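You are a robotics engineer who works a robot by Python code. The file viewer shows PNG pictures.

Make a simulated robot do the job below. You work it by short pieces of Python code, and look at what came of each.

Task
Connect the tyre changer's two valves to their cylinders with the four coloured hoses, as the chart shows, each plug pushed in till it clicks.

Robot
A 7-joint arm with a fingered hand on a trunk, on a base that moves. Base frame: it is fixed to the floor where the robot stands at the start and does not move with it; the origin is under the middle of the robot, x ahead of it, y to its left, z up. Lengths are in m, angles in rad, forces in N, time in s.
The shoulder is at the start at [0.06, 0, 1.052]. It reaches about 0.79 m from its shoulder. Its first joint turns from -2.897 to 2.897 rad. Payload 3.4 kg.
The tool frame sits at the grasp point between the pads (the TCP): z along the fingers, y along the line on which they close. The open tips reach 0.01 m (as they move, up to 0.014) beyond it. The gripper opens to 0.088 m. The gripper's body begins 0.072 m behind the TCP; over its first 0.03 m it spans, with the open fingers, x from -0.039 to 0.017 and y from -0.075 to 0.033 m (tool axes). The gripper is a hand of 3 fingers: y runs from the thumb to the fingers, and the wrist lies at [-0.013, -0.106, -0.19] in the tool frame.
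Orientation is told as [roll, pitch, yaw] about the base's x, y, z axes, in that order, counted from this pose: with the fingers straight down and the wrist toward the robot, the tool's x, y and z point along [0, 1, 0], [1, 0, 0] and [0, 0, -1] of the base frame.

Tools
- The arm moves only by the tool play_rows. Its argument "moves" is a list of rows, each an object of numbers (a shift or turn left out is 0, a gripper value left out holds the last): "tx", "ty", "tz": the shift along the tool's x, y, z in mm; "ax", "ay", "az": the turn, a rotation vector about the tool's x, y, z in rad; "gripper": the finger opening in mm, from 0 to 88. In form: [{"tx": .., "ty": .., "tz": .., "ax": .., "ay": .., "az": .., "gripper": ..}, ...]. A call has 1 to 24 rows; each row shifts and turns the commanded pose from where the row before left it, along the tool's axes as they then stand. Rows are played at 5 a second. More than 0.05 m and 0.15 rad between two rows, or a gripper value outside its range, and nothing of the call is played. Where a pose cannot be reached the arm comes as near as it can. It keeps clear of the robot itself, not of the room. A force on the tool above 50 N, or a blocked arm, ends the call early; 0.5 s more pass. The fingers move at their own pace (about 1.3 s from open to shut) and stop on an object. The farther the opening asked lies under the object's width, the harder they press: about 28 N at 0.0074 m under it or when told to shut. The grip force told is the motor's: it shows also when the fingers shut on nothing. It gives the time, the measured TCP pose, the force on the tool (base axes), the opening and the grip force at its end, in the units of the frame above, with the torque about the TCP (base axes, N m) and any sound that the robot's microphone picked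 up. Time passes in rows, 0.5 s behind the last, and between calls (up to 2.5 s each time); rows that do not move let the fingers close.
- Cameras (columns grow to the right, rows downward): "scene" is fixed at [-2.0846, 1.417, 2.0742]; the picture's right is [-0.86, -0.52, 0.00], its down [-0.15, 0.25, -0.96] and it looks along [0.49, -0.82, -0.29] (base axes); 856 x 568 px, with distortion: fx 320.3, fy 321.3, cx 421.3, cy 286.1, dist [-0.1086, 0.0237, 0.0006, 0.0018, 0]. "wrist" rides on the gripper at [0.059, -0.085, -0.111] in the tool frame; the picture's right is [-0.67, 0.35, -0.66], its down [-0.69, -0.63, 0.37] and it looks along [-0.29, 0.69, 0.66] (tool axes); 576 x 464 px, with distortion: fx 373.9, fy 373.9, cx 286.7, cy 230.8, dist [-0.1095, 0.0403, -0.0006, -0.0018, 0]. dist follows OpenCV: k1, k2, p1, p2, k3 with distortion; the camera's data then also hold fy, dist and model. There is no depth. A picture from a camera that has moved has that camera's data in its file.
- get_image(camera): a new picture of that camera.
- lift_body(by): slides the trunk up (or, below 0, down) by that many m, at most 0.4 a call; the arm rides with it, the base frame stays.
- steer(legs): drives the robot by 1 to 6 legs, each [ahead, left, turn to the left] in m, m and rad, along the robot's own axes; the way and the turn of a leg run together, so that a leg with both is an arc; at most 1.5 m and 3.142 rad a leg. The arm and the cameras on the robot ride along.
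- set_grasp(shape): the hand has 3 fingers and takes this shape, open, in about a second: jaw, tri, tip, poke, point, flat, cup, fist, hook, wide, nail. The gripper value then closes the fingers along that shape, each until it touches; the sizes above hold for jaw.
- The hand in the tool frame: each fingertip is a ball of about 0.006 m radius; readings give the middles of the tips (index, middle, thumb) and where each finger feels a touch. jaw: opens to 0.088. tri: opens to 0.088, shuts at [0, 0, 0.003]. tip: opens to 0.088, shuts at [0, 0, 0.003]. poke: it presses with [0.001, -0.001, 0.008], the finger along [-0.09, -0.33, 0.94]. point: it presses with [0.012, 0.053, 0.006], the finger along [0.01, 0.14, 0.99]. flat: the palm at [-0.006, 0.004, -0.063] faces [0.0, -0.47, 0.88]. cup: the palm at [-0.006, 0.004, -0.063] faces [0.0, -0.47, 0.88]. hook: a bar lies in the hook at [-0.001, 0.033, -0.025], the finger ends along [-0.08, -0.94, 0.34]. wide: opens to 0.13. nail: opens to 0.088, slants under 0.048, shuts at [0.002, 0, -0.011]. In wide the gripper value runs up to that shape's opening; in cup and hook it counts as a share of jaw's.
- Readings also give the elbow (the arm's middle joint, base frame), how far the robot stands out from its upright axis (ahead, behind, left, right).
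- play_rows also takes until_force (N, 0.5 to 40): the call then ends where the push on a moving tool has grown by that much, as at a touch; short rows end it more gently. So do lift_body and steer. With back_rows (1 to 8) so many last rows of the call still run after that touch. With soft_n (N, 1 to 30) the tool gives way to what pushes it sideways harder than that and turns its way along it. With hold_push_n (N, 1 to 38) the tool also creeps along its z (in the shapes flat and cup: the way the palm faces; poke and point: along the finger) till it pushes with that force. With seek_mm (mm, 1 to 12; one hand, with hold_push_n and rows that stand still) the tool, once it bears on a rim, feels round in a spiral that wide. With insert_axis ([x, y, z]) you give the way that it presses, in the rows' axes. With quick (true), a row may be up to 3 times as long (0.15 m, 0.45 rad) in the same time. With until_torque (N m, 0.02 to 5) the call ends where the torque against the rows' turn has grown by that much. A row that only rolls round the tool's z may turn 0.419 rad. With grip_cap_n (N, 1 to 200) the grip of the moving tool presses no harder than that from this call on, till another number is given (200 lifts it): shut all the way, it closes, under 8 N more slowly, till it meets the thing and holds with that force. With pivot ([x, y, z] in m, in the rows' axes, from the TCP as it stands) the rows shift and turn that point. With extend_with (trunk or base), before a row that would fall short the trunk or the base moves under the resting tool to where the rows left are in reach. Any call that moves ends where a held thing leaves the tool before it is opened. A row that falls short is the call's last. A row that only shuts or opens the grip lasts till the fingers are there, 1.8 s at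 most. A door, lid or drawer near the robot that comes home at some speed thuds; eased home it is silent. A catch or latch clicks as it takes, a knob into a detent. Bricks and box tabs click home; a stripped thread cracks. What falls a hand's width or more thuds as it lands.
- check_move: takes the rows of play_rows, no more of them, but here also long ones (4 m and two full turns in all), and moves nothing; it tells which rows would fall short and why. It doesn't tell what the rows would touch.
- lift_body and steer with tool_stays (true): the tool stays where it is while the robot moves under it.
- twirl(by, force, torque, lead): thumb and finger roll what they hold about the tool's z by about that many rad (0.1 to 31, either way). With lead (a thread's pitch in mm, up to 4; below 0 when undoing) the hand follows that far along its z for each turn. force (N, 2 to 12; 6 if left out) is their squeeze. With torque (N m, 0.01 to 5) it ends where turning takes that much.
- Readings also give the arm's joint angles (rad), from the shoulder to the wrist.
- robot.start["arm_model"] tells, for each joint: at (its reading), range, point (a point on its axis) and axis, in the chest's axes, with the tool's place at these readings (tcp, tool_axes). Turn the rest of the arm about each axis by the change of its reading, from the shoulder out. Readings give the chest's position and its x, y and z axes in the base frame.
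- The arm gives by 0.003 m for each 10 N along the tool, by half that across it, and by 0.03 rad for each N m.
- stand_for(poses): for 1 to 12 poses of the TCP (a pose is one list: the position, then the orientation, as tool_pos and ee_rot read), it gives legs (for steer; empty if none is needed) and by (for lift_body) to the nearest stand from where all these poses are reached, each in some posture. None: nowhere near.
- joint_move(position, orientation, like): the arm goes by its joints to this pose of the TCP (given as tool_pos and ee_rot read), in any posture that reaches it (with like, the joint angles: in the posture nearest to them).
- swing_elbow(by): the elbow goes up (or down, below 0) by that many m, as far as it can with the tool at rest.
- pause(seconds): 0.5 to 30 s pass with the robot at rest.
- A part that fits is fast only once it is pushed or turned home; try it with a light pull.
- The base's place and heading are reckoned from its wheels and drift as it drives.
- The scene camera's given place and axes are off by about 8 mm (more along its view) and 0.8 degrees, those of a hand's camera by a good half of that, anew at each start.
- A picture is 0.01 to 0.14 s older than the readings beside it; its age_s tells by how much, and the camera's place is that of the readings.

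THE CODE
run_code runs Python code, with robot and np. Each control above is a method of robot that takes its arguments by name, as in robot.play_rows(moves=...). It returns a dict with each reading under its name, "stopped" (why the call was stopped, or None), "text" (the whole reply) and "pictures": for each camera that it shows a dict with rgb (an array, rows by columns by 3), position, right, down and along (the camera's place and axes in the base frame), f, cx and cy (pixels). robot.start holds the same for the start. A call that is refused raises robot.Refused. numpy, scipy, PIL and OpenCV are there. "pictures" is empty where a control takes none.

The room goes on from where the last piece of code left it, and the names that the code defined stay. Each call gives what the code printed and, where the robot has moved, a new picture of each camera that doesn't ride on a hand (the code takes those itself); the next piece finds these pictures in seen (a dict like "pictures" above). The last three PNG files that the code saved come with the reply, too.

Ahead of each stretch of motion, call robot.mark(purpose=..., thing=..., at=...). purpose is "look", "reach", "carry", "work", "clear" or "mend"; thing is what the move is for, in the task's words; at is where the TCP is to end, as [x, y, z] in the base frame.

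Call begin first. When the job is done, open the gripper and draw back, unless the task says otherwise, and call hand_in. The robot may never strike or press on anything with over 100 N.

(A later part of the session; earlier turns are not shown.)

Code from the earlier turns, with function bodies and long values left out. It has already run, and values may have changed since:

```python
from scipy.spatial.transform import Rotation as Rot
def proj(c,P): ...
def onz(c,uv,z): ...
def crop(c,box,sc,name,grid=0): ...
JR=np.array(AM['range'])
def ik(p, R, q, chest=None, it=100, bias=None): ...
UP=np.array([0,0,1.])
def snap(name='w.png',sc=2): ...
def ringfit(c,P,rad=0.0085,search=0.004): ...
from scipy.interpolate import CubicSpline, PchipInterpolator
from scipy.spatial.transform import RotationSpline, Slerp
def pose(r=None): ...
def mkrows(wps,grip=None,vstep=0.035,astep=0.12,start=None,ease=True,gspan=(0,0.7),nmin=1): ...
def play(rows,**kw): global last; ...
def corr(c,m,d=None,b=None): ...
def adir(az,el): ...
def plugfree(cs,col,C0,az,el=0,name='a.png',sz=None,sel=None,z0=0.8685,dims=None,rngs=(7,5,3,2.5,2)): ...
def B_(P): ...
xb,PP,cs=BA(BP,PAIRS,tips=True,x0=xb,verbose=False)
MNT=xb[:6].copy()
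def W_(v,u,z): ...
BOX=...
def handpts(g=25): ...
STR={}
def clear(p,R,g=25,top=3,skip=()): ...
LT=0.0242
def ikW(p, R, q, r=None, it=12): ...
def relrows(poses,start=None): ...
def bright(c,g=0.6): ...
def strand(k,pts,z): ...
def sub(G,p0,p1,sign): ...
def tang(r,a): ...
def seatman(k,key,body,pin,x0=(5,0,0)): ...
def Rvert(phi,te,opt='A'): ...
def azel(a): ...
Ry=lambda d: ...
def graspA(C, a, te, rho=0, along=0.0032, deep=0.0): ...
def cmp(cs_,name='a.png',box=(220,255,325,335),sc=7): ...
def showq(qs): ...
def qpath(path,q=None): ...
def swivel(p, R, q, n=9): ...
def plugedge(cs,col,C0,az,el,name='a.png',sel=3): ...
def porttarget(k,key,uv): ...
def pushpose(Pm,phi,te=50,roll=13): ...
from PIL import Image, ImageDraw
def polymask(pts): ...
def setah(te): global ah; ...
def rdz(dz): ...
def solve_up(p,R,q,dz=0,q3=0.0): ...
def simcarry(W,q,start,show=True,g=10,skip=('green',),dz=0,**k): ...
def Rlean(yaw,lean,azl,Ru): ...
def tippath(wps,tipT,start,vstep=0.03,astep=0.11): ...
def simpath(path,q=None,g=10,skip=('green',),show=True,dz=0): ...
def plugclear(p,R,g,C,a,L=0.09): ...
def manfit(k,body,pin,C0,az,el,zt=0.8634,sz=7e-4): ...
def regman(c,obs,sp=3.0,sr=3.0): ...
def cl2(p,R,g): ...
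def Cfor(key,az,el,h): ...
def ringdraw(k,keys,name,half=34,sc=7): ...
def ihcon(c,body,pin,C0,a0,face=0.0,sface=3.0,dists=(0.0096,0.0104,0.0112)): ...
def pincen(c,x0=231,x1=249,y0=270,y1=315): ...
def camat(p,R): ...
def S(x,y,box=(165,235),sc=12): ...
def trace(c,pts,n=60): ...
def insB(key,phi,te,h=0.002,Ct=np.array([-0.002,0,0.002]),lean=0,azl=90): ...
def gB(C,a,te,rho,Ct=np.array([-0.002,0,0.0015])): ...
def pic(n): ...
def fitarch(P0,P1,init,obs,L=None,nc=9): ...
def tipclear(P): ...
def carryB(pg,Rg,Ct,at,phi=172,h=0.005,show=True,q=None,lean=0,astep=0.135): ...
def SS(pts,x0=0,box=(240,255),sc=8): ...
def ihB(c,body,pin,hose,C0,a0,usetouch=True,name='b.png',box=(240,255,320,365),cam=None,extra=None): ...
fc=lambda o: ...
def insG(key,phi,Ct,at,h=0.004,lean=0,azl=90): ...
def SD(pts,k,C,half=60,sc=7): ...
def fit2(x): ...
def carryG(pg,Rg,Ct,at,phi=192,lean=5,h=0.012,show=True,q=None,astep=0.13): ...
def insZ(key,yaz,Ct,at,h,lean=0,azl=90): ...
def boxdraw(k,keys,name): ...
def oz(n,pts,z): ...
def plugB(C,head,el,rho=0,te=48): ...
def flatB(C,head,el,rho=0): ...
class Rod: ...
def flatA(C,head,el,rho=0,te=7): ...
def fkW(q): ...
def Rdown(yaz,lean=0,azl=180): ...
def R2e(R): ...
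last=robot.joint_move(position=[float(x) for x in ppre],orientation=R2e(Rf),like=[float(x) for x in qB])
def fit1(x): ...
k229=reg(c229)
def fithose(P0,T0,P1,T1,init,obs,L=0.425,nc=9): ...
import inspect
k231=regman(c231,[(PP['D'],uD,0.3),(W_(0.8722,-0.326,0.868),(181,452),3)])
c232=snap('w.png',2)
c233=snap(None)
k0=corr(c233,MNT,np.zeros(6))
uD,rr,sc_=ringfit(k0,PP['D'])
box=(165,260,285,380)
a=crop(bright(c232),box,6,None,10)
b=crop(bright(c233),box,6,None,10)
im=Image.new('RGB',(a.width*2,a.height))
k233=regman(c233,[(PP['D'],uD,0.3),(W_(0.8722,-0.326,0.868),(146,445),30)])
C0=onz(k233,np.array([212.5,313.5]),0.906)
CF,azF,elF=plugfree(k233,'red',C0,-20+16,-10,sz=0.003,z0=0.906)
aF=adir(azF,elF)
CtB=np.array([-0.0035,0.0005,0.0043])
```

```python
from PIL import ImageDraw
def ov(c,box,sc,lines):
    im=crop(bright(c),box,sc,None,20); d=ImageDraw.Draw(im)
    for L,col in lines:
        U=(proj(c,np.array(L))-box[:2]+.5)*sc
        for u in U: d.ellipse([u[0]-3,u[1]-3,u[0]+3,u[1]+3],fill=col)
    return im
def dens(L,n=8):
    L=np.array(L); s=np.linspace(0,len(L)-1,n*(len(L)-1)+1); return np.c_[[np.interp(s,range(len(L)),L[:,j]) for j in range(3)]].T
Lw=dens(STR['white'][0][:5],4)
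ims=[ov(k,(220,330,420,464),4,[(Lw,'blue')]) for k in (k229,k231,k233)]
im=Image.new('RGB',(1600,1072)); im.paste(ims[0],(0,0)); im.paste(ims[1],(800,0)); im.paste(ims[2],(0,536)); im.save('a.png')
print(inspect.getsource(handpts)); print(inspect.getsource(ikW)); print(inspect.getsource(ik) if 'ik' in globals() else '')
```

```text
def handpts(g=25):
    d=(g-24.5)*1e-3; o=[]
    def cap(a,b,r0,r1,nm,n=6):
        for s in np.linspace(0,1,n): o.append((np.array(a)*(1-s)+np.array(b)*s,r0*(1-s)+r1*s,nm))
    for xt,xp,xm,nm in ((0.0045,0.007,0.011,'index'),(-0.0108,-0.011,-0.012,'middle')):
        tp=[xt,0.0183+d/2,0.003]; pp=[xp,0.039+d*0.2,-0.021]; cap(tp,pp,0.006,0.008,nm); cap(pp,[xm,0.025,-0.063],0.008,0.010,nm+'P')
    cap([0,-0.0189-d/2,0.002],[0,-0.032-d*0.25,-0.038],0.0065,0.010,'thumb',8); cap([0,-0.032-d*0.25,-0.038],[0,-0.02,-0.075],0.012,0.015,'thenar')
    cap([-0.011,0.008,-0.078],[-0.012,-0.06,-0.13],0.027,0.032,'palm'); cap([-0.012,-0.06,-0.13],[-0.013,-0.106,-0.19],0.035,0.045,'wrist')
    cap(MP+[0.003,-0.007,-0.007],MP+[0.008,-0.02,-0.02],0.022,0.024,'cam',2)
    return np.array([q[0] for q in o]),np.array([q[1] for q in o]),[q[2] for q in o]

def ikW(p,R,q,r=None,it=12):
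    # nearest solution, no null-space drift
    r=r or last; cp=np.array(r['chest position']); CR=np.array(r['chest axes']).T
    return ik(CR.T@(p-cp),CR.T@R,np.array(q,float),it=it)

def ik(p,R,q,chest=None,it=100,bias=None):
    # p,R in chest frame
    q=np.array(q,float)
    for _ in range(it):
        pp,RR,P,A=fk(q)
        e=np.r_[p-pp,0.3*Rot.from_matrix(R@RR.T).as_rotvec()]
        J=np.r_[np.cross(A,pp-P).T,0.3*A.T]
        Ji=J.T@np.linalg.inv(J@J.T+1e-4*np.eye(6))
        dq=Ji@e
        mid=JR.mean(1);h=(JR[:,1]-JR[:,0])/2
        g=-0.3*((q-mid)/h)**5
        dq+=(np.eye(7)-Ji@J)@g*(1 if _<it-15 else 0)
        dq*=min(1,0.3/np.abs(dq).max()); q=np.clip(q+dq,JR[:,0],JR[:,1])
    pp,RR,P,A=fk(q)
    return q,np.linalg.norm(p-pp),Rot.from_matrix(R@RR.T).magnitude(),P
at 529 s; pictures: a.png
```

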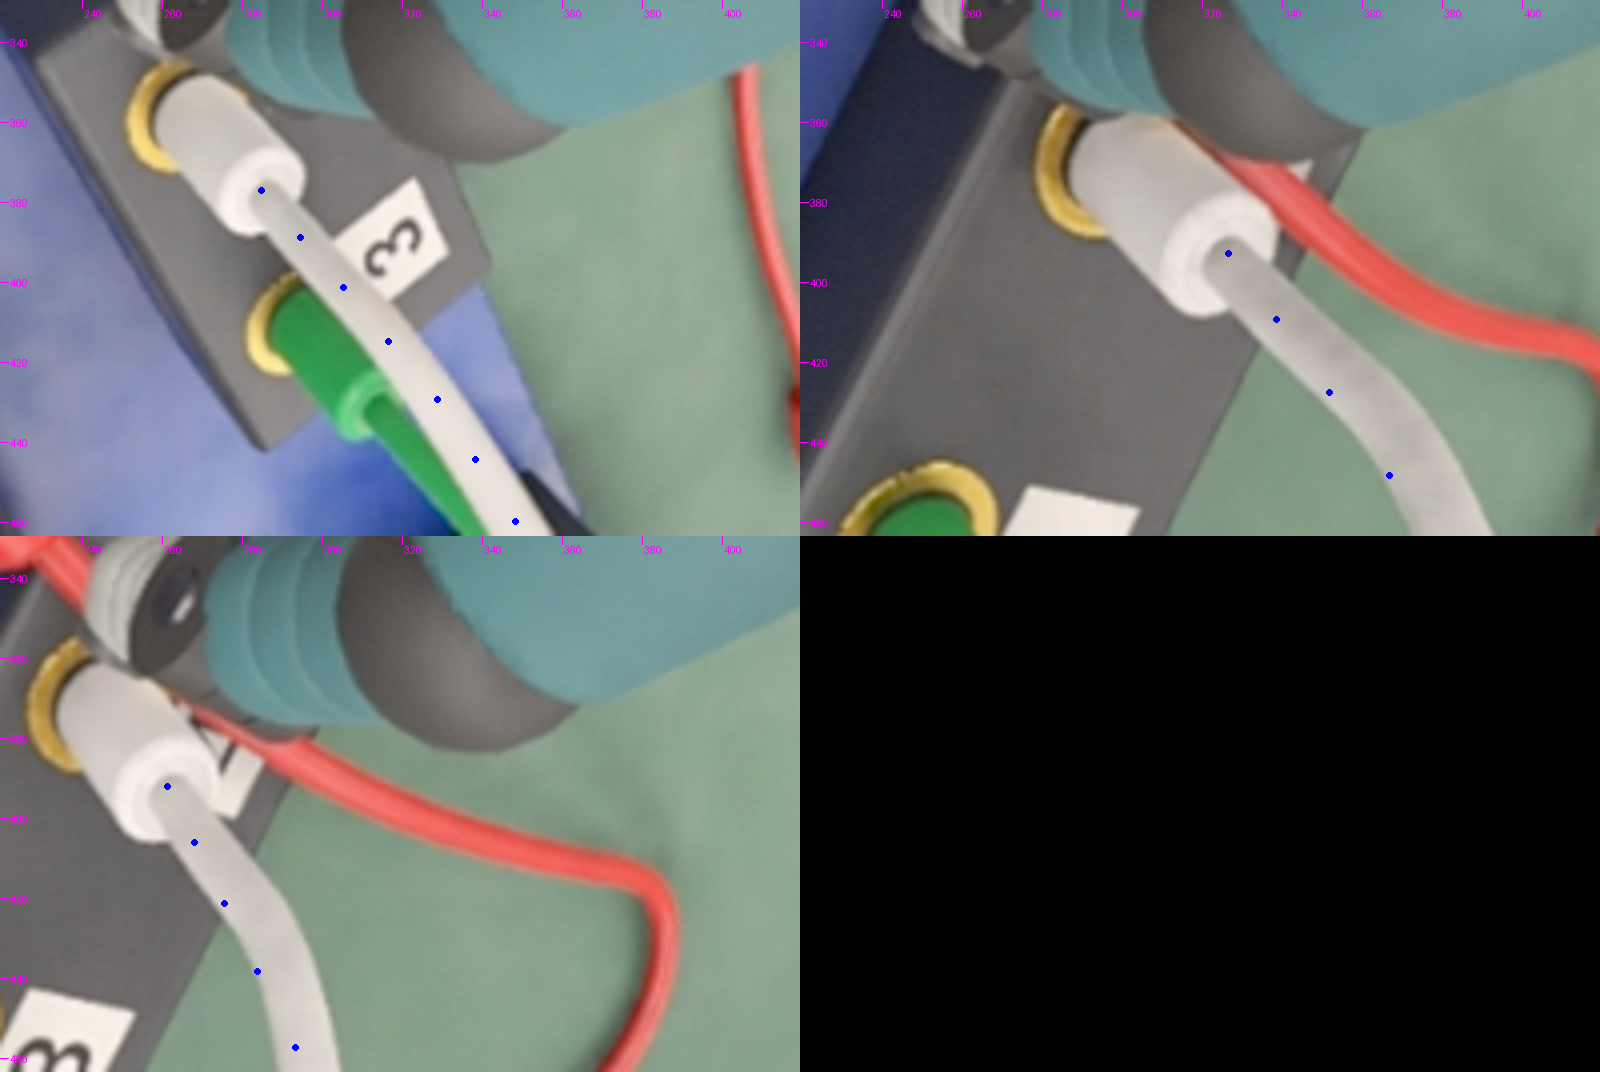

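```python
STR['w4plug']=(np.array([W_(0.8553,-0.3997,0.905),W_(0.8553,-0.3997,0.9235)]),0.007)
Lw=np.array(STR['white'][0]); Lw=np.r_[[W_(0.8553,-0.3997,0.928),W_(0.8553,-0.3997,0.955),W_(0.8555,-0.392,0.975)],Lw[2:]]; STR['white']=(Lw,0.003)
def bestq(p,R,seeds=None,q7=-2.3):
    out=[]
    for q3 in (-1.2,-0.8,-0.4,0,0.4,0.8,1.2):
        q,c=solve_up(p,R,np.array([0.3-q3*0.6,0.7,q3,1.5,0.8,0.8,q7]),0,q3)
        if c<1e-7: out.append((min((q-JR[:,0]).min(),(JR[:,1]-q).min()).round(2),q.round(2)))
    return sorted(out,key=lambda o:-o[0])[:1]
for psi in (0,10,20):
  for te in (20,27,34,41):
    o=[]
    for rho in (5,12,20,28):
        p,R=gB(CF,adir(azF+psi,elF),te,rho,CtB); cl=clear(p,R,20,1)[0]; o.append((rho,float(cl[0]),cl[1],cl[2]))
    print(psi,te,o,bestq(p,R))
```

```text
0 20 [(5, -7.8, 'white', 'indexP'), (12, -10.0, 'white', 'indexP'), (20, -7.7, 'white', 'indexP'), (28, -4.9, 'white', 'indexP')] [(np.float64(0.7), array([ 1.37,  1.36,  1.2 ,  1.31,  0.07,  0.97, -2.1 ]))]
0 27 [(5, -11.0, 'white', 'palm'), (12, -5.5, 'white', 'indexP'), (20, -8.3, 'white', 'indexP'), (28, -9.7, 'white', 'indexP')] [(np.float64(0.71), array([ 1.44,  1.35,  1.2 ,  1.44,  0.14,  0.83, -2.25]))]
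0 34 [(5, -13.1, 'white', 'palm'), (12, -6.8, 'white', 'middleP'), (20, -5.1, 'white', 'indexP'), (28, -8.5, 'white', 'indexP')] [(np.float64(0.57), array([ 1.51,  1.35,  1.2 ,  1.56,  0.24,  0.7 , -2.44]))]
0 41 [(5, -10.9, 'white', 'palm'), (12, -10.0, 'white', 'middleP'), (20, -7.8, 'white', 'middleP'), (28, -6.8, 'tray', 'wrist')] [(np.float64(0.34), array([ 1.56,  1.38,  1.2 ,  1.65,  0.37,  0.6 , -2.66]))]
10 20 [(5, -8.4, 'white', 'indexP'), (12, -9.6, 'white', 'indexP'), (20, -8.6, 'tray', 'cam'), (28, -25.9, 'tray', 'cam')] [(np.float64(0.67), array([ 1.1 ,  1.23,  0.8 ,  1.05,  0.46,  1.29, -2.33]))]
10 27 [(5, -5.2, 'white', 'palm'), (12, -7.5, 'white', 'indexP'), (20, -11.7, 'tray', 'cam'), (28, -17.2, 'tray', 'cam')] [(np.float64(0.65), array([ 1.33,  1.41,  1.2 ,  1.21,  0.07,  1.09, -2.25]))]
10 34 [(5, -9.9, 'white', 'middleP'), (12, -4.9, 'white', 'middleP'), (20, -7.5, 'white', 'indexP'), (28, -10.5, 'white', 'indexP')] [(np.float64(0.6), array([ 1.41,  1.41,  1.2 ,  1.34,  0.15,  0.97, -2.4 ]))]
10 41 [(5, -8.0, 'white', 'middleP'), (12, -10.2, 'white', 'middleP'), (20, -5.4, 'white', 'middleP'), (28, -9.4, 'tray', 'wrist')] [(np.float64(0.44), array([ 1.47,  1.42,  1.2 ,  1.45,  0.23,  0.86, -2.56]))]
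20 20 [(5, -8.7, 'white', 'indexP'), (12, -9.4, 'white', 'indexP'), (20, -12.2, 'tray', 'cam'), (28, -29.1, 'tray', 'cam')] [(np.float64(0.45), array([ 1.02,  1.5 ,  1.2 ,  0.67, -0.03,  1.56, -2.17]))]
20 27 [(5, -6.3, 'white', 'indexP'), (12, -9.2, 'white', 'indexP'), (20, -24.1, 'tray', 'cam'), (28, -41.4, 'tray', 'cam')] [(np.float64(0.59), array([ 1.16,  1.47,  1.2 ,  0.91,  0.02,  1.38, -2.27]))]
20 34 [(5, -8.8, 'white', 'middleP'), (12, -22.9, 'tray', 'cam'), (20, -30.6, 'tray', 'cam'), (28, -33.9, 'tray', 'cam')] [(np.float64(0.6), array([ 1.27,  1.46,  1.2 ,  1.07,  0.08,  1.25, -2.39]))]
20 41 [(5, -16.4, 'tray', 'cam'), (12, -21.3, 'tray', 'cam'), (20, -24.7, 'tray', 'cam'), (28, -25.9, 'tray', 'cam')] [(np.float64(0.47), array([ 1.35,  1.47,  1.2 ,  1.2 ,  0.15,  1.13, -2.53]))]
at 529 s; pictures: none, as the robot has not moved
```

```python
for psi in (0,8):
  for te in (0,5,10,15,20,25):
    o=[]
    for rho in (0,10,20,30,36,42):
        p,R=gB(CF,adir(azF+psi,elF),te,rho,CtB); cl=clear(p,R,20,1)[0]; o.append((rho,float(cl[0]),cl[1][:3],cl[2]))
    print(psi,te,o)
for te in (10,18,26,35,48):
    at=np.array([-np.cos(np.radians(te)),0,np.sin(np.radians(te))])
    for phi in (215,230,245,260,275):
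        p,R=insG('D',phi,CtB,at,-0.0125); print(te,phi,fc(clear(p,R,10,2)),[(float(a),b.tolist()) for a,b in bestq(p,R,q7=-0.5)])
```

```text
0 0 [(0, 8.8, 'V34', 'index'), (10, 8.8, 'whi', 'indexP'), (20, 10.2, 'whi', 'indexP'), (30, -2.7, 'tra', 'cam'), (36, -19.2, 'tra', 'cam'), (42, -36.6, 'tra', 'cam')]
0 5 [(0, 4.3, 'whi', 'indexP'), (10, 2.9, 'whi', 'indexP'), (20, 5.8, 'whi', 'indexP'), (30, -9.0, 'tra', 'cam'), (36, -25.5, 'tra', 'cam'), (42, -32.5, 'tra', 'cam')]
0 10 [(0, -0.0, 'whi', 'indexP'), (10, -2.8, 'whi', 'indexP'), (20, 1.2, 'whi', 'indexP'), (30, -13.1, 'tra', 'cam'), (36, -20.9, 'tra', 'cam'), (42, -24.1, 'tra', 'cam')]
0 15 [(0, -3.8, 'whi', 'palm'), (10, -8.4, 'whi', 'indexP'), (20, -3.5, 'whi', 'indexP'), (30, -8.7, 'tra', 'cam'), (36, -12.8, 'tra', 'cam'), (42, -16.5, 'tra', 'wrist')]
0 20 [(0, -9.8, 'whi', 'palm'), (10, -11.5, 'whi', 'indexP'), (20, -7.7, 'whi', 'indexP'), (30, -3.7, 'whi', 'indexP'), (36, -4.8, 'tra', 'wrist'), (42, -20.0, 'tra', 'wrist')]
0 25 [(0, -15.0, 'whi', 'palm'), (10, -6.6, 'whi', 'indexP'), (20, -9.3, 'whi', 'indexP'), (30, -7.3, 'whi', 'indexP'), (36, -8.2, 'tra', 'wrist'), (42, -25.5, 'tra', 'wrist')]
8 0 [(0, 5.5, 'whi', 'indexP'), (10, 7.1, 'whi', 'indexP'), (20, 9.0, 'V34', 'index'), (30, -4.7, 'tra', 'cam'), (36, -19.7, 'tra', 'cam'), (42, -36.6, 'tra', 'cam')]
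8 5 [(0, -0.1, 'whi', 'indexP'), (10, 2.0, 'whi', 'indexP'), (20, 4.9, 'whi', 'indexP'), (30, -10.9, 'tra', 'cam'), (36, -25.5, 'tra', 'cam'), (42, -42.5, 'tra', 'cam')]
8 10 [(0, -5.2, 'whi', 'indexP'), (10, -3.1, 'whi', 'indexP'), (20, 0.6, 'whi', 'indexP'), (30, -16.5, 'tra', 'cam'), (36, -32.6, 'tra', 'cam'), (42, -43.1, 'tra', 'cam')]
8 15 [(0, -8.4, 'whi', 'indexP'), (10, -7.9, 'whi', 'indexP'), (20, -3.6, 'whi', 'indexP'), (30, -24.8, 'tra', 'cam'), (36, -32.9, 'tra', 'cam'), (42, -35.4, 'tra', 'cam')]
8 20 [(0, -7.8, 'whi', 'palm'), (10, -12.1, 'whi', 'indexP'), (20, -7.7, 'whi', 'indexP'), (30, -22.3, 'tra', 'cam'), (36, -25.6, 'tra', 'cam'), (42, -27.3, 'tra', 'cam')]
8 25 [(0, -11.5, 'whi', 'palm'), (10, -7.8, 'whi', 'indexP'), (20, -10.7, 'whi', 'indexP'), (30, -15.6, 'tra', 'cam'), (36, -18.0, 'tra', 'cam'), (42, -25.5, 'tra', 'wrist')]
10 215 [(-1.2, 'blkD', 'middle'), (13.7, 'cylCD', 'thumb')] [(0.48, [1.19, 1.07, 0.8, 1.72, 2.38, 0.62, -1.87])]
10 230 [(-19.1, 'tray', 'wrist'), (-1.2, 'blkD', 'middle')] [(0.99, [0.93, 1.0, 0.4, 1.49, 1.87, 0.82, -1.17])]
10 245 [(-28.2, 'tray', 'wrist'), (-1.2, 'blkD', 'middle')] [(0.89, [0.91, 1.17, 0.4, 1.14, 1.4, 0.99, -0.8])]
10 260 [(-28.2, 'tray', 'wrist'), (-1.2, 'blkD', 'middle')] [(0.27, [0.57, 1.61, -0.8, 0.31, 2.28, 1.51, -0.36])]
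10 275 [(-28.2, 'tray', 'wrist'), (-1.2, 'blkD', 'middle')] []
18 215 [(-0.7, 'blkD', 'middle'), (13.9, 'cylCD', 'thumb')] [(0.72, [1.42, 1.33, 1.2, 1.74, -0.24, -0.32, 0.33])]
18 230 [(-0.7, 'blkD', 'middle'), (4.5, 'tray', 'wrist')] [(1.05, [0.92, 0.93, 0.4, 1.52, 1.8, 0.7, -1.16])]
18 245 [(-8.4, 'tray', 'wrist'), (-0.7, 'blkD', 'middle')] [(0.96, [0.91, 1.1, 0.4, 1.18, 1.32, 0.9, -0.8])]
18 260 [(-11.9, 'tray', 'palm'), (-0.7, 'blkD', 'middle')] [(0.51, [0.57, 1.41, -0.4, 0.55, 1.77, 1.44, -0.52])]
18 275 [(-12.2, 'tray', 'palm'), (-0.7, 'blkD', 'middle')] []
26 215 [(-0.2, 'blkD', 'middle'), (14.1, 'cylCD', 'thumb')] [(0.82, [1.39, 1.24, 1.2, 1.74, 0.2, -0.3, -0.07])]
26 230 [(-0.2, 'blkD', 'middle'), (14.1, 'cylCD', 'thumb')] [(1.03, [0.9, 0.86, 0.4, 1.53, 1.71, 0.58, -1.12])]
26 245 [(-0.2, 'blkD', 'middle'), (6.8, 'tray', 'palm')] [(1.03, [0.65, 0.98, 0.0, 1.22, 1.54, 0.98, -0.82])]
26 260 [(-0.2, 'blkD', 'middle'), (2.0, 'tray', 'palm')] [(0.64, [0.67, 1.28, 0.0, 0.67, 1.3, 1.26, -0.59])]
26 275 [(-0.2, 'blkD', 'middle'), (0.8, 'tray', 'palm')] []
35 215 [(0.6, 'blkD', 'middle'), (14.1, 'cylCD', 'thumb')] [(0.85, [1.34, 1.15, 1.2, 1.71, 0.72, -0.32, -0.57])]
35 230 [(0.6, 'blkD', 'middle'), (14.1, 'cylCD', 'thumb')] [(1.03, [0.57, 0.76, 0.0, 1.53, 1.75, 0.62, -0.98])]
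35 245 [(0.6, 'blkD', 'middle'), (14.4, 'cylCD', 'thumb')] [(1.14, [0.63, 0.91, 0.0, 1.25, 1.41, 0.87, -0.8])]
35 260 [(0.6, 'blkD', 'middle'), (13.4, 'cylCD', 'middle')] [(0.75, [0.65, 1.16, 0.0, 0.79, 1.2, 1.17, -0.64])]
35 275 [(0.6, 'blkD', 'middle'), (11.3, 'cylCD', 'middle')] []
48 215 [(1.9, 'blkD', 'middle'), (5.7, 'white', 'cam')] [(0.93, [-0.17, 0.79, -0.8, 1.64, 1.92, 0.51, -0.65])]
48 230 [(1.9, 'blkD', 'middle'), (14.0, 'cylCD', 'thumb')] [(1.06, [0.22, 0.74, -0.4, 1.5, 1.63, 0.6, -0.76])]
48 245 [(1.9, 'blkD', 'middle'), (14.1, 'cylCD', 'thumb')] [(1.23, [0.57, 0.83, 0.0, 1.28, 1.19, 0.72, -0.71])]
48 260 [(1.9, 'blkD', 'middle'), (14.7, 'cylCD', 'thumb')] [(0.89, [0.6, 1.03, 0.0, 0.92, 1.04, 1.02, -0.68])]
48 275 [(1.9, 'blkD', 'middle'), (13.0, 'cylCD', 'middle')] []
at 529 s; pictures: none, as the robot has not moved
```

```python
CtG=np.array([-0.0015,0.001,0.003])
for te,rho in ((12,20),(14,22),(16,23),(18,24)):
    p,R=gB(CF,aF,te,rho,CtG); print(te,rho,fc(clear(p,R,22,4)))
    for q3 in (0,0.4,0.8): print('  ',solve_up(p,R,np.array([0.5,0.8,q3,1.4,0.8,0.9,-2.3]),0,q3)[0].round(2))
pG,RG=gB(CF,aF,14,22,CtG)
pH=pG-RG[:,2]*0.038+W_(0.004,0,0.008)
qn=np.array(last['joint angles'])
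qH,c=solve_up(pH,RG,np.array([0.5,0.8,0.3,1.4,0.8,0.9,-2.3]),0,0.3); print(qH.round(2),c)
for s in np.linspace(0,1,13):
    q=qn+(qH-qn)*s; o=fkW(q); print(round(s,2),B_(o[0]),fc(clear(o[0],o[1],26,2)))
```

```text
12 20 [(1.0, 'white', 'indexP'), (11.4, 'tray', 'cam'), (11.7, 'V34', 'index'), (13.7, 'blkD', 'middle')]
   [ 0.66  0.94  0.    1.17  1.08  1.34 -2.4 ]
   [ 0.9   0.98  0.4   1.17  0.76  1.21 -2.29]
   [ 1.1   1.11  0.8   1.17  0.38  1.11 -2.12]
14 22 [(0.3, 'white', 'indexP'), (5.1, 'tray', 'cam'), (11.9, 'V34', 'index'), (13.8, 'blkD', 'middle')]
   [ 0.67  0.94  0.    1.2   1.13  1.34 -2.46]
   [ 0.91  0.98  0.4   1.2   0.81  1.2  -2.36]
   [ 1.13  1.11  0.8   1.2   0.43  1.09 -2.19]
16 23 [(-1.2, 'white', 'indexP'), (2.4, 'tray', 'cam'), (12.0, 'V34', 'index'), (13.8, 'blkD', 'middle')]
   [ 0.68  0.93  0.    1.24  1.16  1.33 -2.51]
   [ 0.93  0.97  0.4   1.24  0.86  1.18 -2.41]
   [ 1.15  1.1   0.8   1.24  0.47  1.06 -2.24]
18 24 [(-2.6, 'white', 'indexP'), (1.2, 'tray', 'cam'), (12.1, 'V34', 'index'), (13.9, 'blkD', 'middle')]
   [ 0.69  0.92  0.    1.28  1.2   1.32 -2.56]
   [ 0.94  0.96  0.4   1.28  0.9   1.17 -2.47]
   [ 1.17  1.09  0.8   1.28  0.52  1.04 -2.3 ]
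[ 0.89  0.87  0.3   1.23  0.89  1.29 -2.34] 1.0901192330123649e-29
0.0 [ 0.8825 -0.4462  0.9508] [(31.9, 'blkD', 'index'), (35.3, 'white', 'thumb')]
0.08 [ 0.8728 -0.441   0.9438] [(21.8, 'white', 'thumb'), (30.8, 'w4plug', 'thumb')]
0.17 [ 0.8631 -0.4367  0.9393] [(13.5, 'white', 'thumb'), (23.3, 'w4plug', 'thumb')]
0.25 [ 0.854  -0.4337  0.9363] [(15.0, 'white', 'thumb'), (17.4, 'V34', 'index')]
0.33 [ 0.8462 -0.4319  0.9342] [(12.8, 'V34', 'index'), (20.7, 'w4plug', 'index')]
0.42 [ 0.8402 -0.4312  0.9323] [(10.8, 'V34', 'index'), (15.5, 'w4plug', 'index')]
0.5 [ 0.8366 -0.4313  0.9306] [(11.1, 'V34', 'index'), (11.7, 'w4plug', 'index')]
0.58 [ 0.8358 -0.4316  0.9294] [(8.8, 'w4plug', 'index'), (10.2, 'V34', 'middle')]
0.67 [ 0.8382 -0.4321  0.9291] [(6.5, 'w4plug', 'index'), (9.5, 'white', 'index')]
0.75 [ 0.8436 -0.4324  0.9305] [(5.7, 'w4plug', 'index'), (7.1, 'white', 'index')]
0.83 [ 0.8517 -0.4325  0.9345] [(5.8, 'white', 'index'), (8.4, 'w4plug', 'index')]
0.92 [ 0.8619 -0.4325  0.9416] [(6.8, 'white', 'index'), (15.8, 'w4plug', 'index')]
1.0 [ 0.8732 -0.4323  0.9524] [(6.7, 'white', 'index'), (27.5, 'w4plug', 'index')]
at 529 s; pictures: none, as the robot has not moved
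```

```python
a=crop(bright(k233,1.3),(200,0,480,200),4,'a.png',20)
for uv in [(235,0),(330,85),(420,162)]: print('rim outer?',[B_(onz(k233,np.array(uv,float),z)).tolist() for z in (0.936,0.946,0.956)])
for uv in [(0,238),(200,143),(440,37)]: print('c229',[B_(onz(k229,np.array(uv,float),z)).tolist() for z in (0.936,0.946,0.956)])
pG,RG=gB(CF,aF,13,20,CtG)
H,r,nm=handpts(22); print([B_(pG+RG@h) for h,n in zip(H,nm) if n=='cam'])
pH=pG+W_(0.002,-0.020,0.042)
qH,c=solve_up(pH,RG,np.array([0.5,0.8,0.3,1.4,0.8,0.9,-2.3]),0,0.0)
Rm=[fkW(qn+(qH-qn)*s)[1] for s in (0.33,0.67)]
rows=mkrows([(W_(0.872,-0.458,0.962),Rm[0]),(W_(0.874,-0.458,0.962),Rm[1]),(pH,RG)],grip=24,astep=0.15,vstep=0.03); print(len(rows))
q=simpath(mkrows.path,g=26,skip=())
```

```text
rim outer? [[0.957, -0.545, 0.936], [0.9574, -0.5389, 0.946], [0.9579, -0.5328, 0.956]]
rim outer? [[0.9024, -0.5436, 0.936], [0.9065, -0.5376, 0.946], [0.9106, -0.5316, 0.956]]
rim outer? [[0.8338, -0.5451, 0.936], [0.8425, -0.539, 0.946], [0.8512, -0.533, 0.956]]
c229 [[0.9268, -0.5368, 0.936], [0.9242, -0.5378, 0.946], [0.9217, -0.5388, 0.956]]
c229 [[0.8442, -0.5363, 0.936], [0.8468, -0.5373, 0.946], [0.8494, -0.5382, 0.956]]
c229 [[0.6864, -0.5362, 0.936], [0.699, -0.5372, 0.946], [0.7116, -0.5382, 0.956]]
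[array([ 0.7567, -0.5039,  0.9672]), array([ 0.7432, -0.516 ,  0.9729])]
25
[ 0.8816 -0.4455  0.9514] [ 0.23  1.05 -0.52  0.67  0.35  1.59  1.24] 0.0 0.0 dq 0.07 [(31.7, 'blkD', 'index'), (33.5, 'white', 'thumb')]
[ 0.8798 -0.4477  0.9532] [ 0.25  1.03 -0.49  0.69  0.37  1.57  1.11] 0.0 0.0 dq 0.13 [(32.1, 'blkD', 'index'), (32.7, 'white', 'thumb')]
[ 0.8779 -0.4501  0.9553] [ 0.29  1.02 -0.45  0.69  0.38  1.55  0.96] 0.0 0.0 dq 0.15 [(32.5, 'blkD', 'index'), (32.7, 'tray', 'middleP')]
[ 0.8762 -0.4524  0.9572] [ 0.34  1.04 -0.41  0.65  0.4   1.56  0.82] 0.0 0.0 dq 0.15 [(29.4, 'tray', 'middleP'), (32.9, 'blkD', 'index')]
[ 0.8747 -0.4544  0.9589] [ 0.39  1.07 -0.36  0.59  0.43  1.59  0.68] 0.0 0.0 dq 0.14 [(27.1, 'tray', 'middleP'), (33.0, 'blkD', 'index')]
[ 0.8735 -0.456   0.9603] [ 0.44  1.13 -0.32  0.48  0.45  1.64  0.55] 0.0 0.0 dq 0.12 [(26.1, 'tray', 'middleP'), (32.3, 'blkD', 'index')]
[ 0.8726 -0.4572  0.9613] [ 0.5   1.25 -0.27  0.24  0.48  1.75  0.46] 1.5 0.0 dq 0.23 [(26.2, 'tray', 'middleP'), (30.5, 'blkD', 'index')]
[ 0.8721 -0.4579  0.9619] [ 0.55  1.37 -0.24  0.03  0.51  1.84  0.36] 10.8 0.01 dq 0.21 [(27.1, 'tray', 'middleP'), (27.8, 'blkD', 'index')]
[ 0.872 -0.458  0.962] [ 0.52  1.22 -0.24  0.33  0.53  1.73  0.16] 11.8 0.01 dq 0.3 [(25.1, 'blkD', 'index'), (29.8, 'tray', 'middleP')]
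[ 0.8721 -0.458   0.962 ] [ 0.57  1.38 -0.2   0.03  0.56  1.82  0.1 ] 9.9 0.01 dq 0.3 [(24.1, 'blkD', 'index'), (34.1, 'tray', 'middleP')]
[ 0.8722 -0.458   0.962 ] [ 0.55  1.22 -0.19  0.34  0.57  1.68 -0.12] 5.0 0.0 dq 0.31 [(24.4, 'blkD', 'index'), (39.2, 'tray', 'middleP')]
[ 0.8724 -0.458   0.962 ] [ 0.57  1.28 -0.15  0.24  0.6   1.7  -0.23] 2.0 0.0 dq 0.11 [(25.7, 'blkD', 'index'), (41.3, 'cylCD', 'index')]
[ 0.8727 -0.458   0.962 ] [ 0.59  1.28 -0.12  0.24  0.62  1.69 -0.37] 1.1 0.0 dq 0.14 [(25.8, 'blkD', 'middle'), (41.1, 'cylCD', 'index')]
[ 0.873 -0.458  0.962] [ 0.6   1.28 -0.09  0.24  0.64  1.69 -0.51] 0.8 0.0 dq 0.14 [(25.6, 'blkD', 'middle'), (41.6, 'cylCD', 'index')]
[ 0.8734 -0.458   0.962 ] [ 0.61  1.29 -0.06  0.24  0.66  1.69 -0.64] 1.2 0.0 dq 0.14 [(26.1, 'blkD', 'middle'), (42.7, 'cylCD', 'index')]
[ 0.8737 -0.458   0.962 ] [ 0.63  1.31 -0.03  0.22  0.68  1.71 -0.78] 2.3 0.0 dq 0.13 [(27.3, 'blkD', 'middle'), (42.1, 'cylCD', 'middle')]
[ 0.8742 -0.4579  0.962 ] [ 0.64  1.3  -0.    0.24  0.7   1.7  -0.92] 0.7 0.0 dq 0.14 [(28.6, 'blkD', 'middle'), (42.0, 'cylCD', 'middle')]
[ 0.875  -0.4573  0.9616] [ 0.64  1.52  0.03  0.03  0.73  1.82 -0.93] 52.9 0.2 dq 0.22 [(29.3, 'blkD', 'middle'), (41.8, 'cylCD', 'middle')]
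[ 0.8763 -0.4561  0.9609] [ 0.61  1.83  0.09  0.03  0.79  2.01 -0.79] 195.0 0.86 dq 0.31 [(29.7, 'blkD', 'middle'), (40.9, 'cylCD', 'middle')]
[ 0.8779 -0.4544  0.9598] [ 0.5   2.06  0.16  0.03  0.85  2.01 -0.5 ] 297.7 1.4 dq 0.28 [(30.1, 'blkD', 'middle'), (39.8, 'cylCD', 'middle')]
[ 0.8798 -0.4523  0.9585] [ 0.46  2.06  0.16  0.03  0.83  2.01 -0.53] 306.3 1.51 dq 0.04 [(30.3, 'blkD', 'middle'), (38.6, 'cylCD', 'middle')]
[ 0.8819 -0.4498  0.957 ] [ 0.43  2.06  0.18  0.03  0.84  2.01 -0.6 ] 310.0 1.57 dq 0.07 [(30.4, 'blkD', 'middle'), (37.1, 'white', 'index')]
[ 0.8842 -0.4472  0.9554] [ 0.39  2.06  0.21  0.03  0.86  2.01 -0.68] 314.4 1.63 dq 0.08 [(30.4, 'blkD', 'middle'), (31.8, 'white', 'index')]
[ 0.8862 -0.4449  0.954 ] [ 0.36  2.06  0.23  0.03  0.88  2.01 -0.74] 320.4 1.68 dq 0.07 [(27.0, 'white', 'index'), (30.2, 'blkD', 'middle')]
[ 0.8873 -0.4436  0.9532] [ 0.32  2.06  0.25  0.03  0.88  2.01 -0.77] 327.1 1.72 dq 0.03 [(24.4, 'white', 'indexP'), (30.1, 'blkD', 'middle')]
at 529 s; pictures: a.png
```

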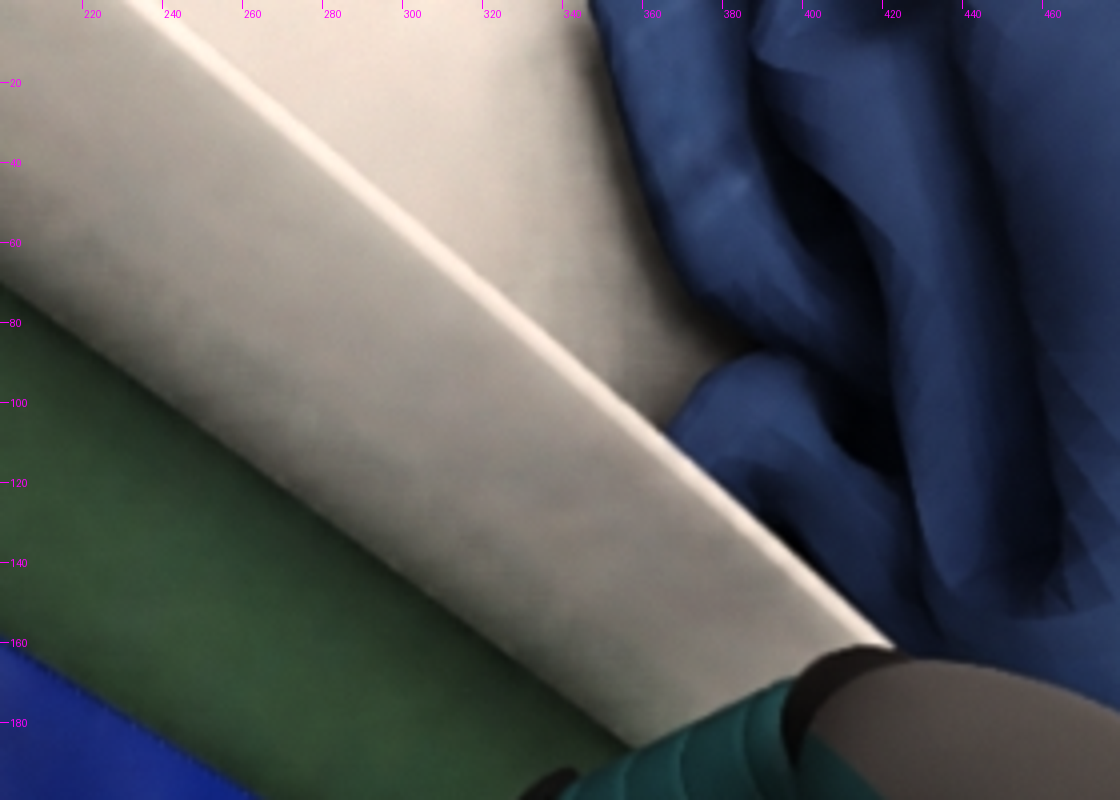

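```python
BOX['tray']=((0.62,1.1),(-0.9,-0.536),(0.86,0.947))
rows=mkrows([(W_(0.846,-0.452,0.950),Rm[0]),(W_(0.846,-0.453,0.948),Rm[1]),(pH,RG)],grip=24,astep=0.157,vstep=0.03); print(len(rows))
q=simpath(mkrows.path,g=26,skip=())
print(robot.check_move(moves=rows[:24])['text'][:600])
```

```text
25
[ 0.8794 -0.445   0.9504] [ 0.22  1.03 -0.52  0.71  0.35  1.57  1.24] 0.0 0.0 dq 0.07 [(31.4, 'white', 'thumb'), (33.4, 'blkD', 'index')]
[ 0.8736 -0.4461  0.9504] [ 0.23  0.98 -0.49  0.78  0.36  1.52  1.1 ] 0.0 0.0 dq 0.14 [(27.3, 'white', 'thumb'), (32.9, 'tray', 'indexP')]
[ 0.8671 -0.4474  0.9504] [ 0.26  0.95 -0.46  0.84  0.37  1.48  0.93] 0.0 0.0 dq 0.16 [(24.6, 'white', 'thumb'), (31.2, 'tray', 'middleP')]
[ 0.8611 -0.4486  0.9503] [ 0.3   0.93 -0.42  0.87  0.39  1.46  0.78] 0.0 0.0 dq 0.16 [(24.7, 'white', 'thumb'), (27.6, 'tray', 'middleP')]
[ 0.8558 -0.4497  0.9503] [ 0.34  0.92 -0.37  0.88  0.41  1.46  0.62] 0.0 0.0 dq 0.16 [(25.0, 'tray', 'middleP'), (27.0, 'white', 'thumb')]
[ 0.8514 -0.4506  0.9502] [ 0.38  0.94 -0.33  0.86  0.43  1.47  0.47] 0.0 0.0 dq 0.15 [(23.6, 'tray', 'middleP'), (30.7, 'white', 'thumb')]
[ 0.8482 -0.4513  0.9501] [ 0.43  0.96 -0.29  0.82  0.44  1.5   0.33] 0.0 0.0 dq 0.14 [(22.8, 'tray', 'middleP'), (34.8, 'white', 'thumb')]
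[ 0.8464 -0.4518  0.9501] [ 0.47  1.01 -0.25  0.74  0.46  1.55  0.2 ] 0.0 0.0 dq 0.13 [(23.5, 'tray', 'middleP'), (36.1, 'blkD', 'index')]
[ 0.846  -0.4521  0.95  ] [ 0.5   1.04 -0.21  0.69  0.47  1.58  0.07] 0.0 0.0 dq 0.13 [(24.0, 'tray', 'palm'), (31.3, 'blkD', 'index')]
[ 0.8459 -0.4523  0.9498] [ 0.52  1.01 -0.17  0.75  0.49  1.53 -0.08] 0.0 0.0 dq 0.15 [(26.9, 'tray', 'palm'), (27.9, 'blkD', 'index')]
[ 0.8459 -0.4525  0.9495] [ 0.54  0.99 -0.14  0.79  0.51  1.49 -0.23] 0.0 0.0 dq 0.15 [(26.1, 'blkD', 'index'), (30.2, 'tray', 'palm')]
[ 0.8459 -0.4526  0.9491] [ 0.57  0.97 -0.1   0.82  0.53  1.47 -0.38] 0.0 0.0 dq 0.15 [(26.1, 'blkD', 'index'), (33.8, 'tray', 'palm')]
[ 0.8459 -0.4527  0.9488] [ 0.6   0.97 -0.06  0.84  0.55  1.45 -0.53] 0.0 0.0 dq 0.15 [(27.9, 'blkD', 'index'), (36.7, 'w4plug', 'index')]
[ 0.8459 -0.4529  0.9485] [ 0.63  0.97 -0.02  0.84  0.56  1.45 -0.67] 0.0 0.0 dq 0.15 [(26.7, 'blkD', 'middle'), (35.4, 'w4plug', 'index')]
[ 0.8459 -0.4529  0.9482] [ 0.65  0.98  0.02  0.84  0.58  1.46 -0.81] 0.0 0.0 dq 0.14 [(27.0, 'blkD', 'middle'), (33.9, 'white', 'index')]
[ 0.846 -0.453  0.948] [ 0.68  1.    0.06  0.82  0.6   1.48 -0.95] 0.0 0.0 dq 0.14 [(29.2, 'blkD', 'middle'), (32.1, 'white', 'index')]
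[ 0.8462 -0.453   0.948 ] [ 0.71  0.99  0.1   0.85  0.61  1.47 -1.1 ] 0.0 0.0 dq 0.15 [(30.3, 'white', 'index'), (32.3, 'w4plug', 'index')]
[ 0.848  -0.4526  0.9482] [ 0.74  0.95  0.14  0.94  0.63  1.41 -1.26] 0.0 0.0 dq 0.16 [(28.4, 'white', 'index'), (32.0, 'w4plug', 'index')]
[ 0.8515 -0.4518  0.9486] [ 0.77  0.91  0.18  1.    0.65  1.37 -1.42] 0.0 0.0 dq 0.16 [(26.7, 'white', 'index'), (31.7, 'w4plug', 'index')]
[ 0.8564 -0.4507  0.9492] [ 0.8   0.9   0.22  1.05  0.68  1.33 -1.58] 0.0 0.0 dq 0.16 [(25.4, 'white', 'index'), (31.8, 'w4plug', 'index')]
[ 0.8625 -0.4494  0.9499] [ 0.83  0.89  0.26  1.08  0.7   1.31 -1.73] 0.0 0.0 dq 0.15 [(24.9, 'white', 'index'), (32.5, 'w4plug', 'index')]
[ 0.8694 -0.4478  0.9508] [ 0.85  0.9   0.3   1.09  0.72  1.29 -1.88] 0.0 0.0 dq 0.15 [(25.4, 'white', 'index'), (32.6, 'blkD', 'middle')]
[ 0.877  -0.446   0.9518] [ 0.88  0.92  0.34  1.09  0.74  1.29 -2.03] 0.0 0.0 dq 0.15 [(24.7, 'white', 'index'), (30.7, 'blkD', 'middle')]
[ 0.8837 -0.4445  0.9527] [ 0.9   0.94  0.38  1.08  0.75  1.29 -2.16] 0.0 0.0 dq 0.12 [(24.5, 'white', 'index'), (30.1, 'blkD', 'middle')]
[ 0.8873 -0.4436  0.9532] [ 0.9   0.95  0.39  1.07  0.75  1.3  -2.22] 0.0 0.0 dq 0.06 [(24.4, 'white', 'indexP'), (30.1, 'blkD', 'middle')]
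every row is in reach
fingertips at the last pose, as now bent (base frame): [[0.97, -0.163, 0.955], [0.984, -0.166, 0.959], [0.97, -0.204, 0.942]]
at 529 s; pictures: scene
```

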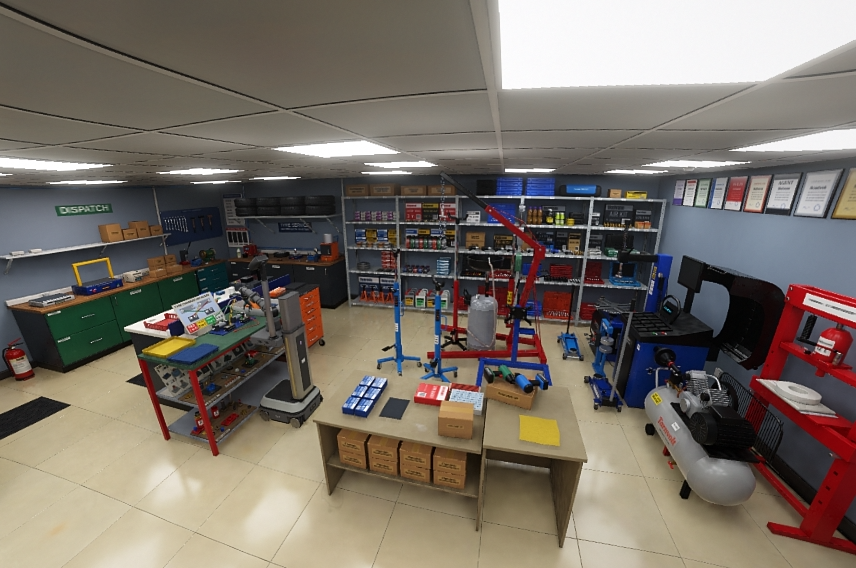

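```python
def resample(wps,n,wend=0.6,start=None,grip=None):
    p0,R0=start or pose(); Ps=[p0]+[w[0] for w in wps]; Rs=[R0]+[w[1] for w in wps]
    L=[max(Rot.from_matrix(Rs[i].T@Rs[i+1]).magnitude(),np.linalg.norm(Ps[i+1]-Ps[i])*4) for i in range(len(wps))]; s=np.r_[0,np.cumsum(L)]
    fp=PchipInterpolator(s,np.array(Ps)); fr=Slerp(s,Rot.from_matrix(np.array(Rs)))
    w=np.ones(n); w[0]=w[-1]=wend; ts=np.minimum(np.cumsum(w)/w.sum()*s[-1],s[-1]); path=[(fp(t),fr(t).as_matrix()) for t in ts]
    rows=relrows(path,start=(p0,R0))
    if grip is not None:
        for r_ in rows: r_['gripper']=float(grip)
    return rows,path
pH=pG+W_(0.001,-0.017,0.036)
rows,path=resample([(W_(0.846,-0.452,0.950),Rm[0]),(W_(0.846,-0.453,0.948),Rm[1]),(pH,RG)],24,grip=24)
print(max(np.linalg.norm([r_['ax'],r_['ay'],r_['az']]) for r_ in rows),min(clear(p,R,26,1)[0] for p,R in path))
robot.mark(purpose='reach',thing='red hose plug',at=[float(x) for x in pG])
play(rows)
c234=snap('w.png',2)
```

```text
0.1484271463477358 (np.float64(20.1), 'white', 'indexP')
stopped None
time_s 534.2
tool_pos [0.9722, -0.1802, 0.9465]
ee_rot [-0.318, -0.343, 1.524]
contact_force [0.3, 0.2, 0.7]
moment [0.05, 0.01, 0.0]
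finger_gap 0.0251
grasp_force 0.0
fingertips [[0.0054, 0.0183, 0.0034], [-0.0088, 0.018, 0.0029], [-0.0001, -0.0189, 0.0023]]
joint angles [0.897, 0.951, 0.379, 1.089, 0.764, 1.292, -2.241]
elbow [0.6299, -0.2526, 1.1827]
   joints allow a turn about the tool's z of: [4.189, -0.524]
   robot x, y, heading: [0.3829, -0.1507, 0.276]
   chest position: [0.3796, -0.1483, 1.0547]
at 534 s; pictures: scene, w.png
```

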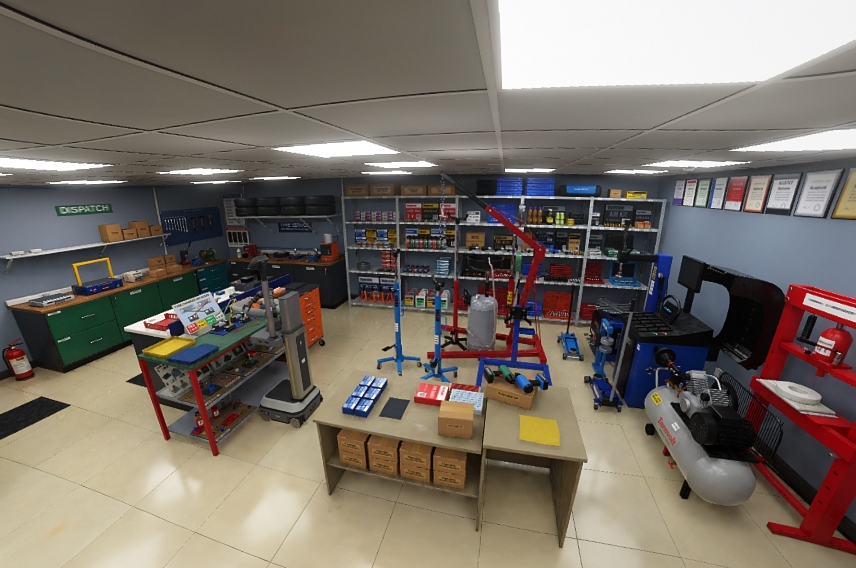

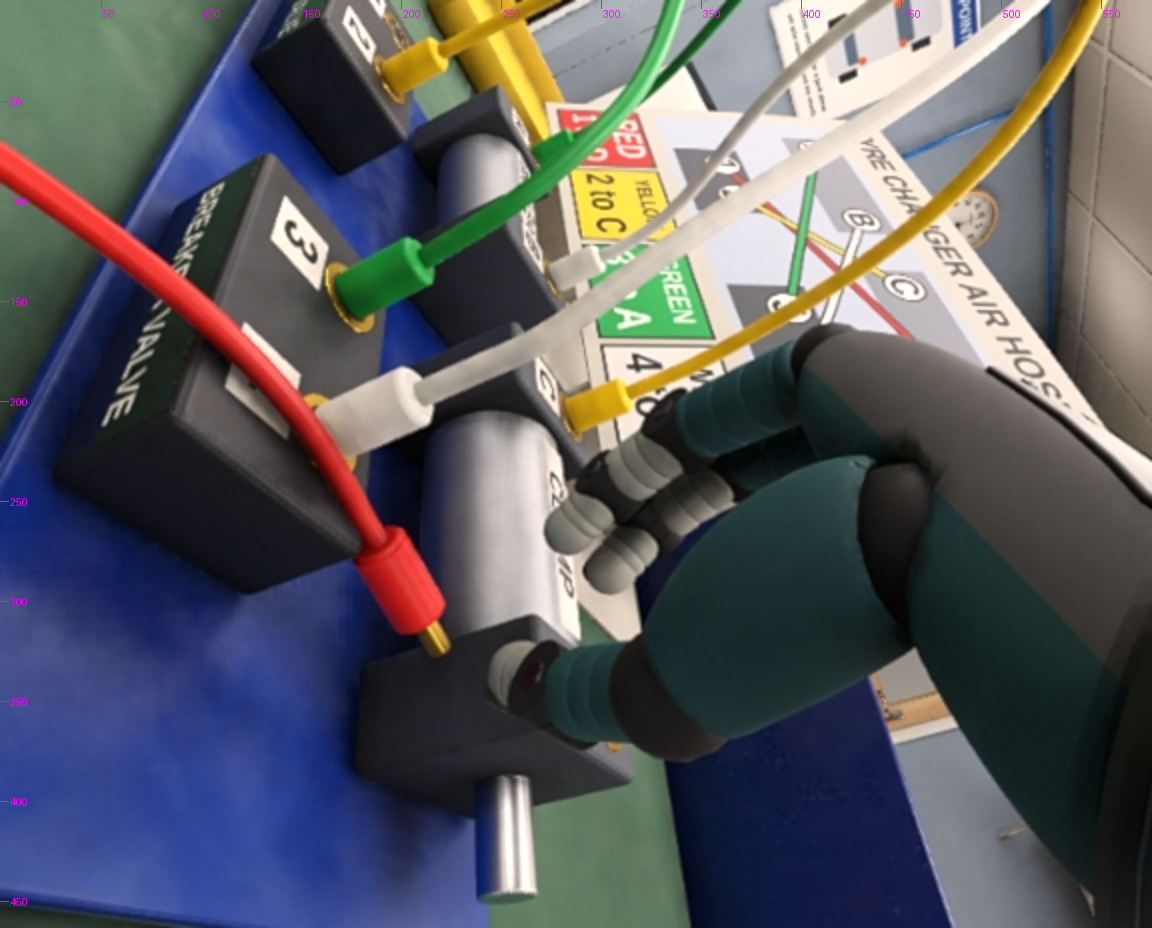

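```python
k0=corr(c234,MNT,np.zeros(6))
pts={'V FR top':W_(0.8205,-0.4215,0.9047),'V FL top':W_(0.8205,-0.326,0.9047),'V BR bot':W_(0.8722,-0.4215,0.868),'V FR bot':W_(0.8205,-0.4215,0.868),'D FR top':W_(0.9175,-0.4537,0.9266),'D FR bot':W_(0.9175,-0.4537,0.868),'D BR top':W_(0.975,-0.4537,0.9266),'p3':PP['p3'],'p4':PP['p4'],'w top':PP['p4']+0.0245*UP,'g top':PP['p3']+0.0245*UP}
for n,P in pts.items(): print(n,proj(k0,P).round(1))
im=ov(k0,(10,60,330,420),3,[(list(pts.values()),'cyan'),([CF,CF+LT*aF,CF-0.01165*aF],'yellow')]); im.save('a.png')
```

```text
V FR top [ 91.1 210.1]
V FL top [137.   79.3]
V BR bot [118.8 299.5]
V FR bot [ 23.9 243.2]
D FR top [272.4 364.9]
D FR bot [172.3 389.8]
D BR top [316.1 392.3]
p3 [173.3 150.6]
p4 [161.1 220.2]
w top [205.8 201. ]
g top [210.8 132.2]
at 534 s; pictures: a.png
```

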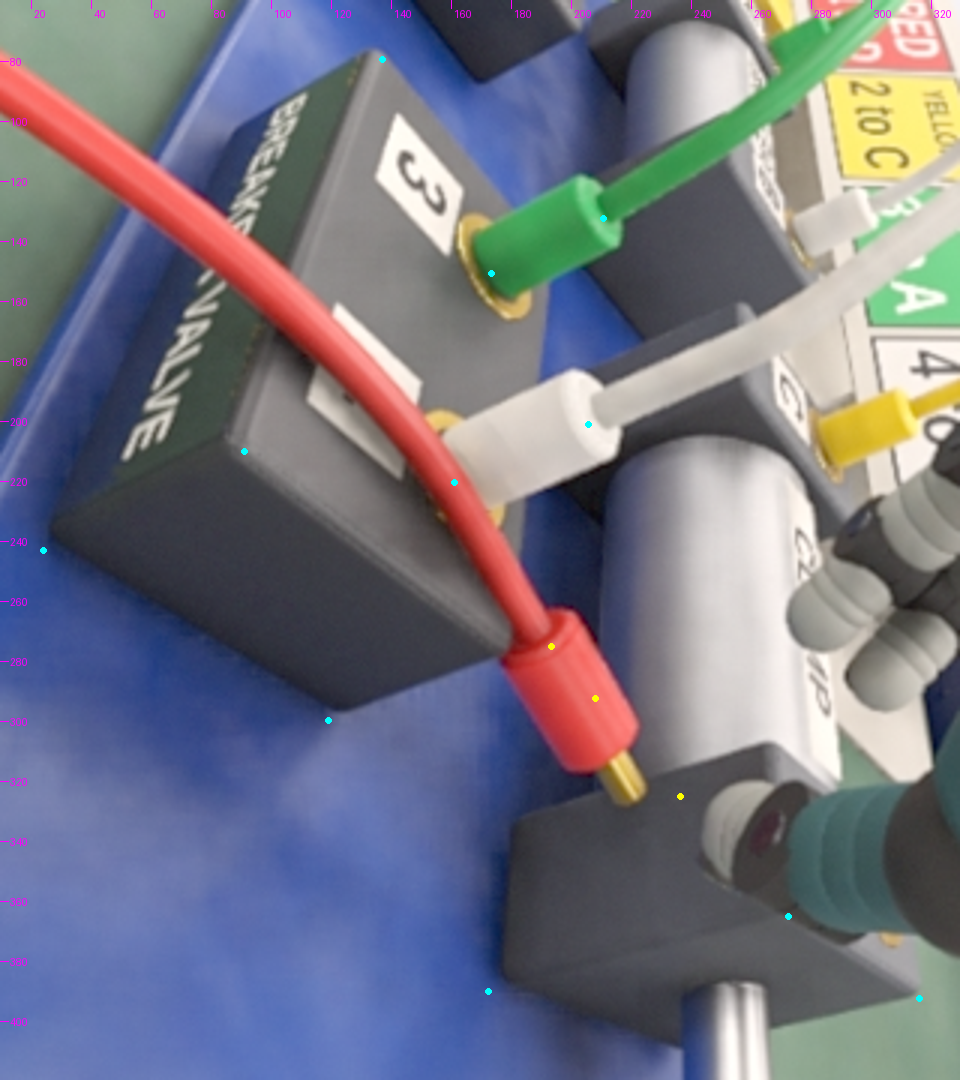

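```python
k234=regman(c234,[(PP['p3'],(174.6,148.3),0.7),(PP['p4'],(162.8,217.3),1.2),(W_(0.9755,-0.454,0.9266),(316,391),1.2),(W_(0.8195,-0.326,0.9047),(134.5,75.5),1.5),(W_(0.8195,-0.4215,0.9047),(87,206),2)])
CF,azF,elF=plugfree([k233,k234],'red',W_(0.887,-0.4227,0.906),-21+16,-10)
aF=adir(azF,elF); print(B_(CF),azel(aF),B_(CF+LT*aF),B_(CF-0.01165*aF))
for te in (15,20,25,30,35,42):
    o=[]
    for rho in (10,15,20,25,30):
        p,R=gB(CF,aF,te,rho,CtG); cl=clear(p,R,20,1)[0]; o.append((rho,float(cl[0]),cl[1][:3],cl[2]))
    print(te,o)
```

```text
d [ 0.7 -0.5 -0.5 -1.  -0.3 -0.4] res [-1.1  0.1 -0.9  0.3  0.8  0.1  1.2 -0.1  1.3 -0.4] tool-read [ 0.9 -0.2  0.6]
Traceback (most recent call last):
  File "code505", line 2, in <module>
    CF,azF,elF=plugfree([k233,k234],'red',W_(0.887,-0.4227,0.906),-21+16,-10)
               ~~~~~~~~^^^^^^^^^^^^^^^^^^^^^^^^^^^^^^^^^^^^^^^^^^^^^^^^^^^^^^
  File "code48", line 67, in plugfree
    x,e=efit(cs,col,mk,[0,0,0,az,el],prior=pr,dims=dims,rngs=rngs); C,a=mk(x)[0]
        ~~~~^^^^^^^^^^^^^^^^^^^^^^^^^^^^^^^^^^^^^^^^^^^^^^^^^^^^^^
  File "code48", line 38, in efit
    E=[edges(c,col,C,a,rng,DD(x)) for c,(C,a) in zip(cs,mk(x[:n]))]
       ~~~~~^^^^^^^^^^^^^^^^^^^^^
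  File "code48", line 23, in edges
    X,N=resample(H); ok=(sdf(hh,X)>1.0) if k==0 else np.ones(len(X),bool)
        ~~~~~~~~^^^
TypeError: resample() missing 1 required positional argument: 'n'
at 534 s; pictures: none, as the robot has not moved
```

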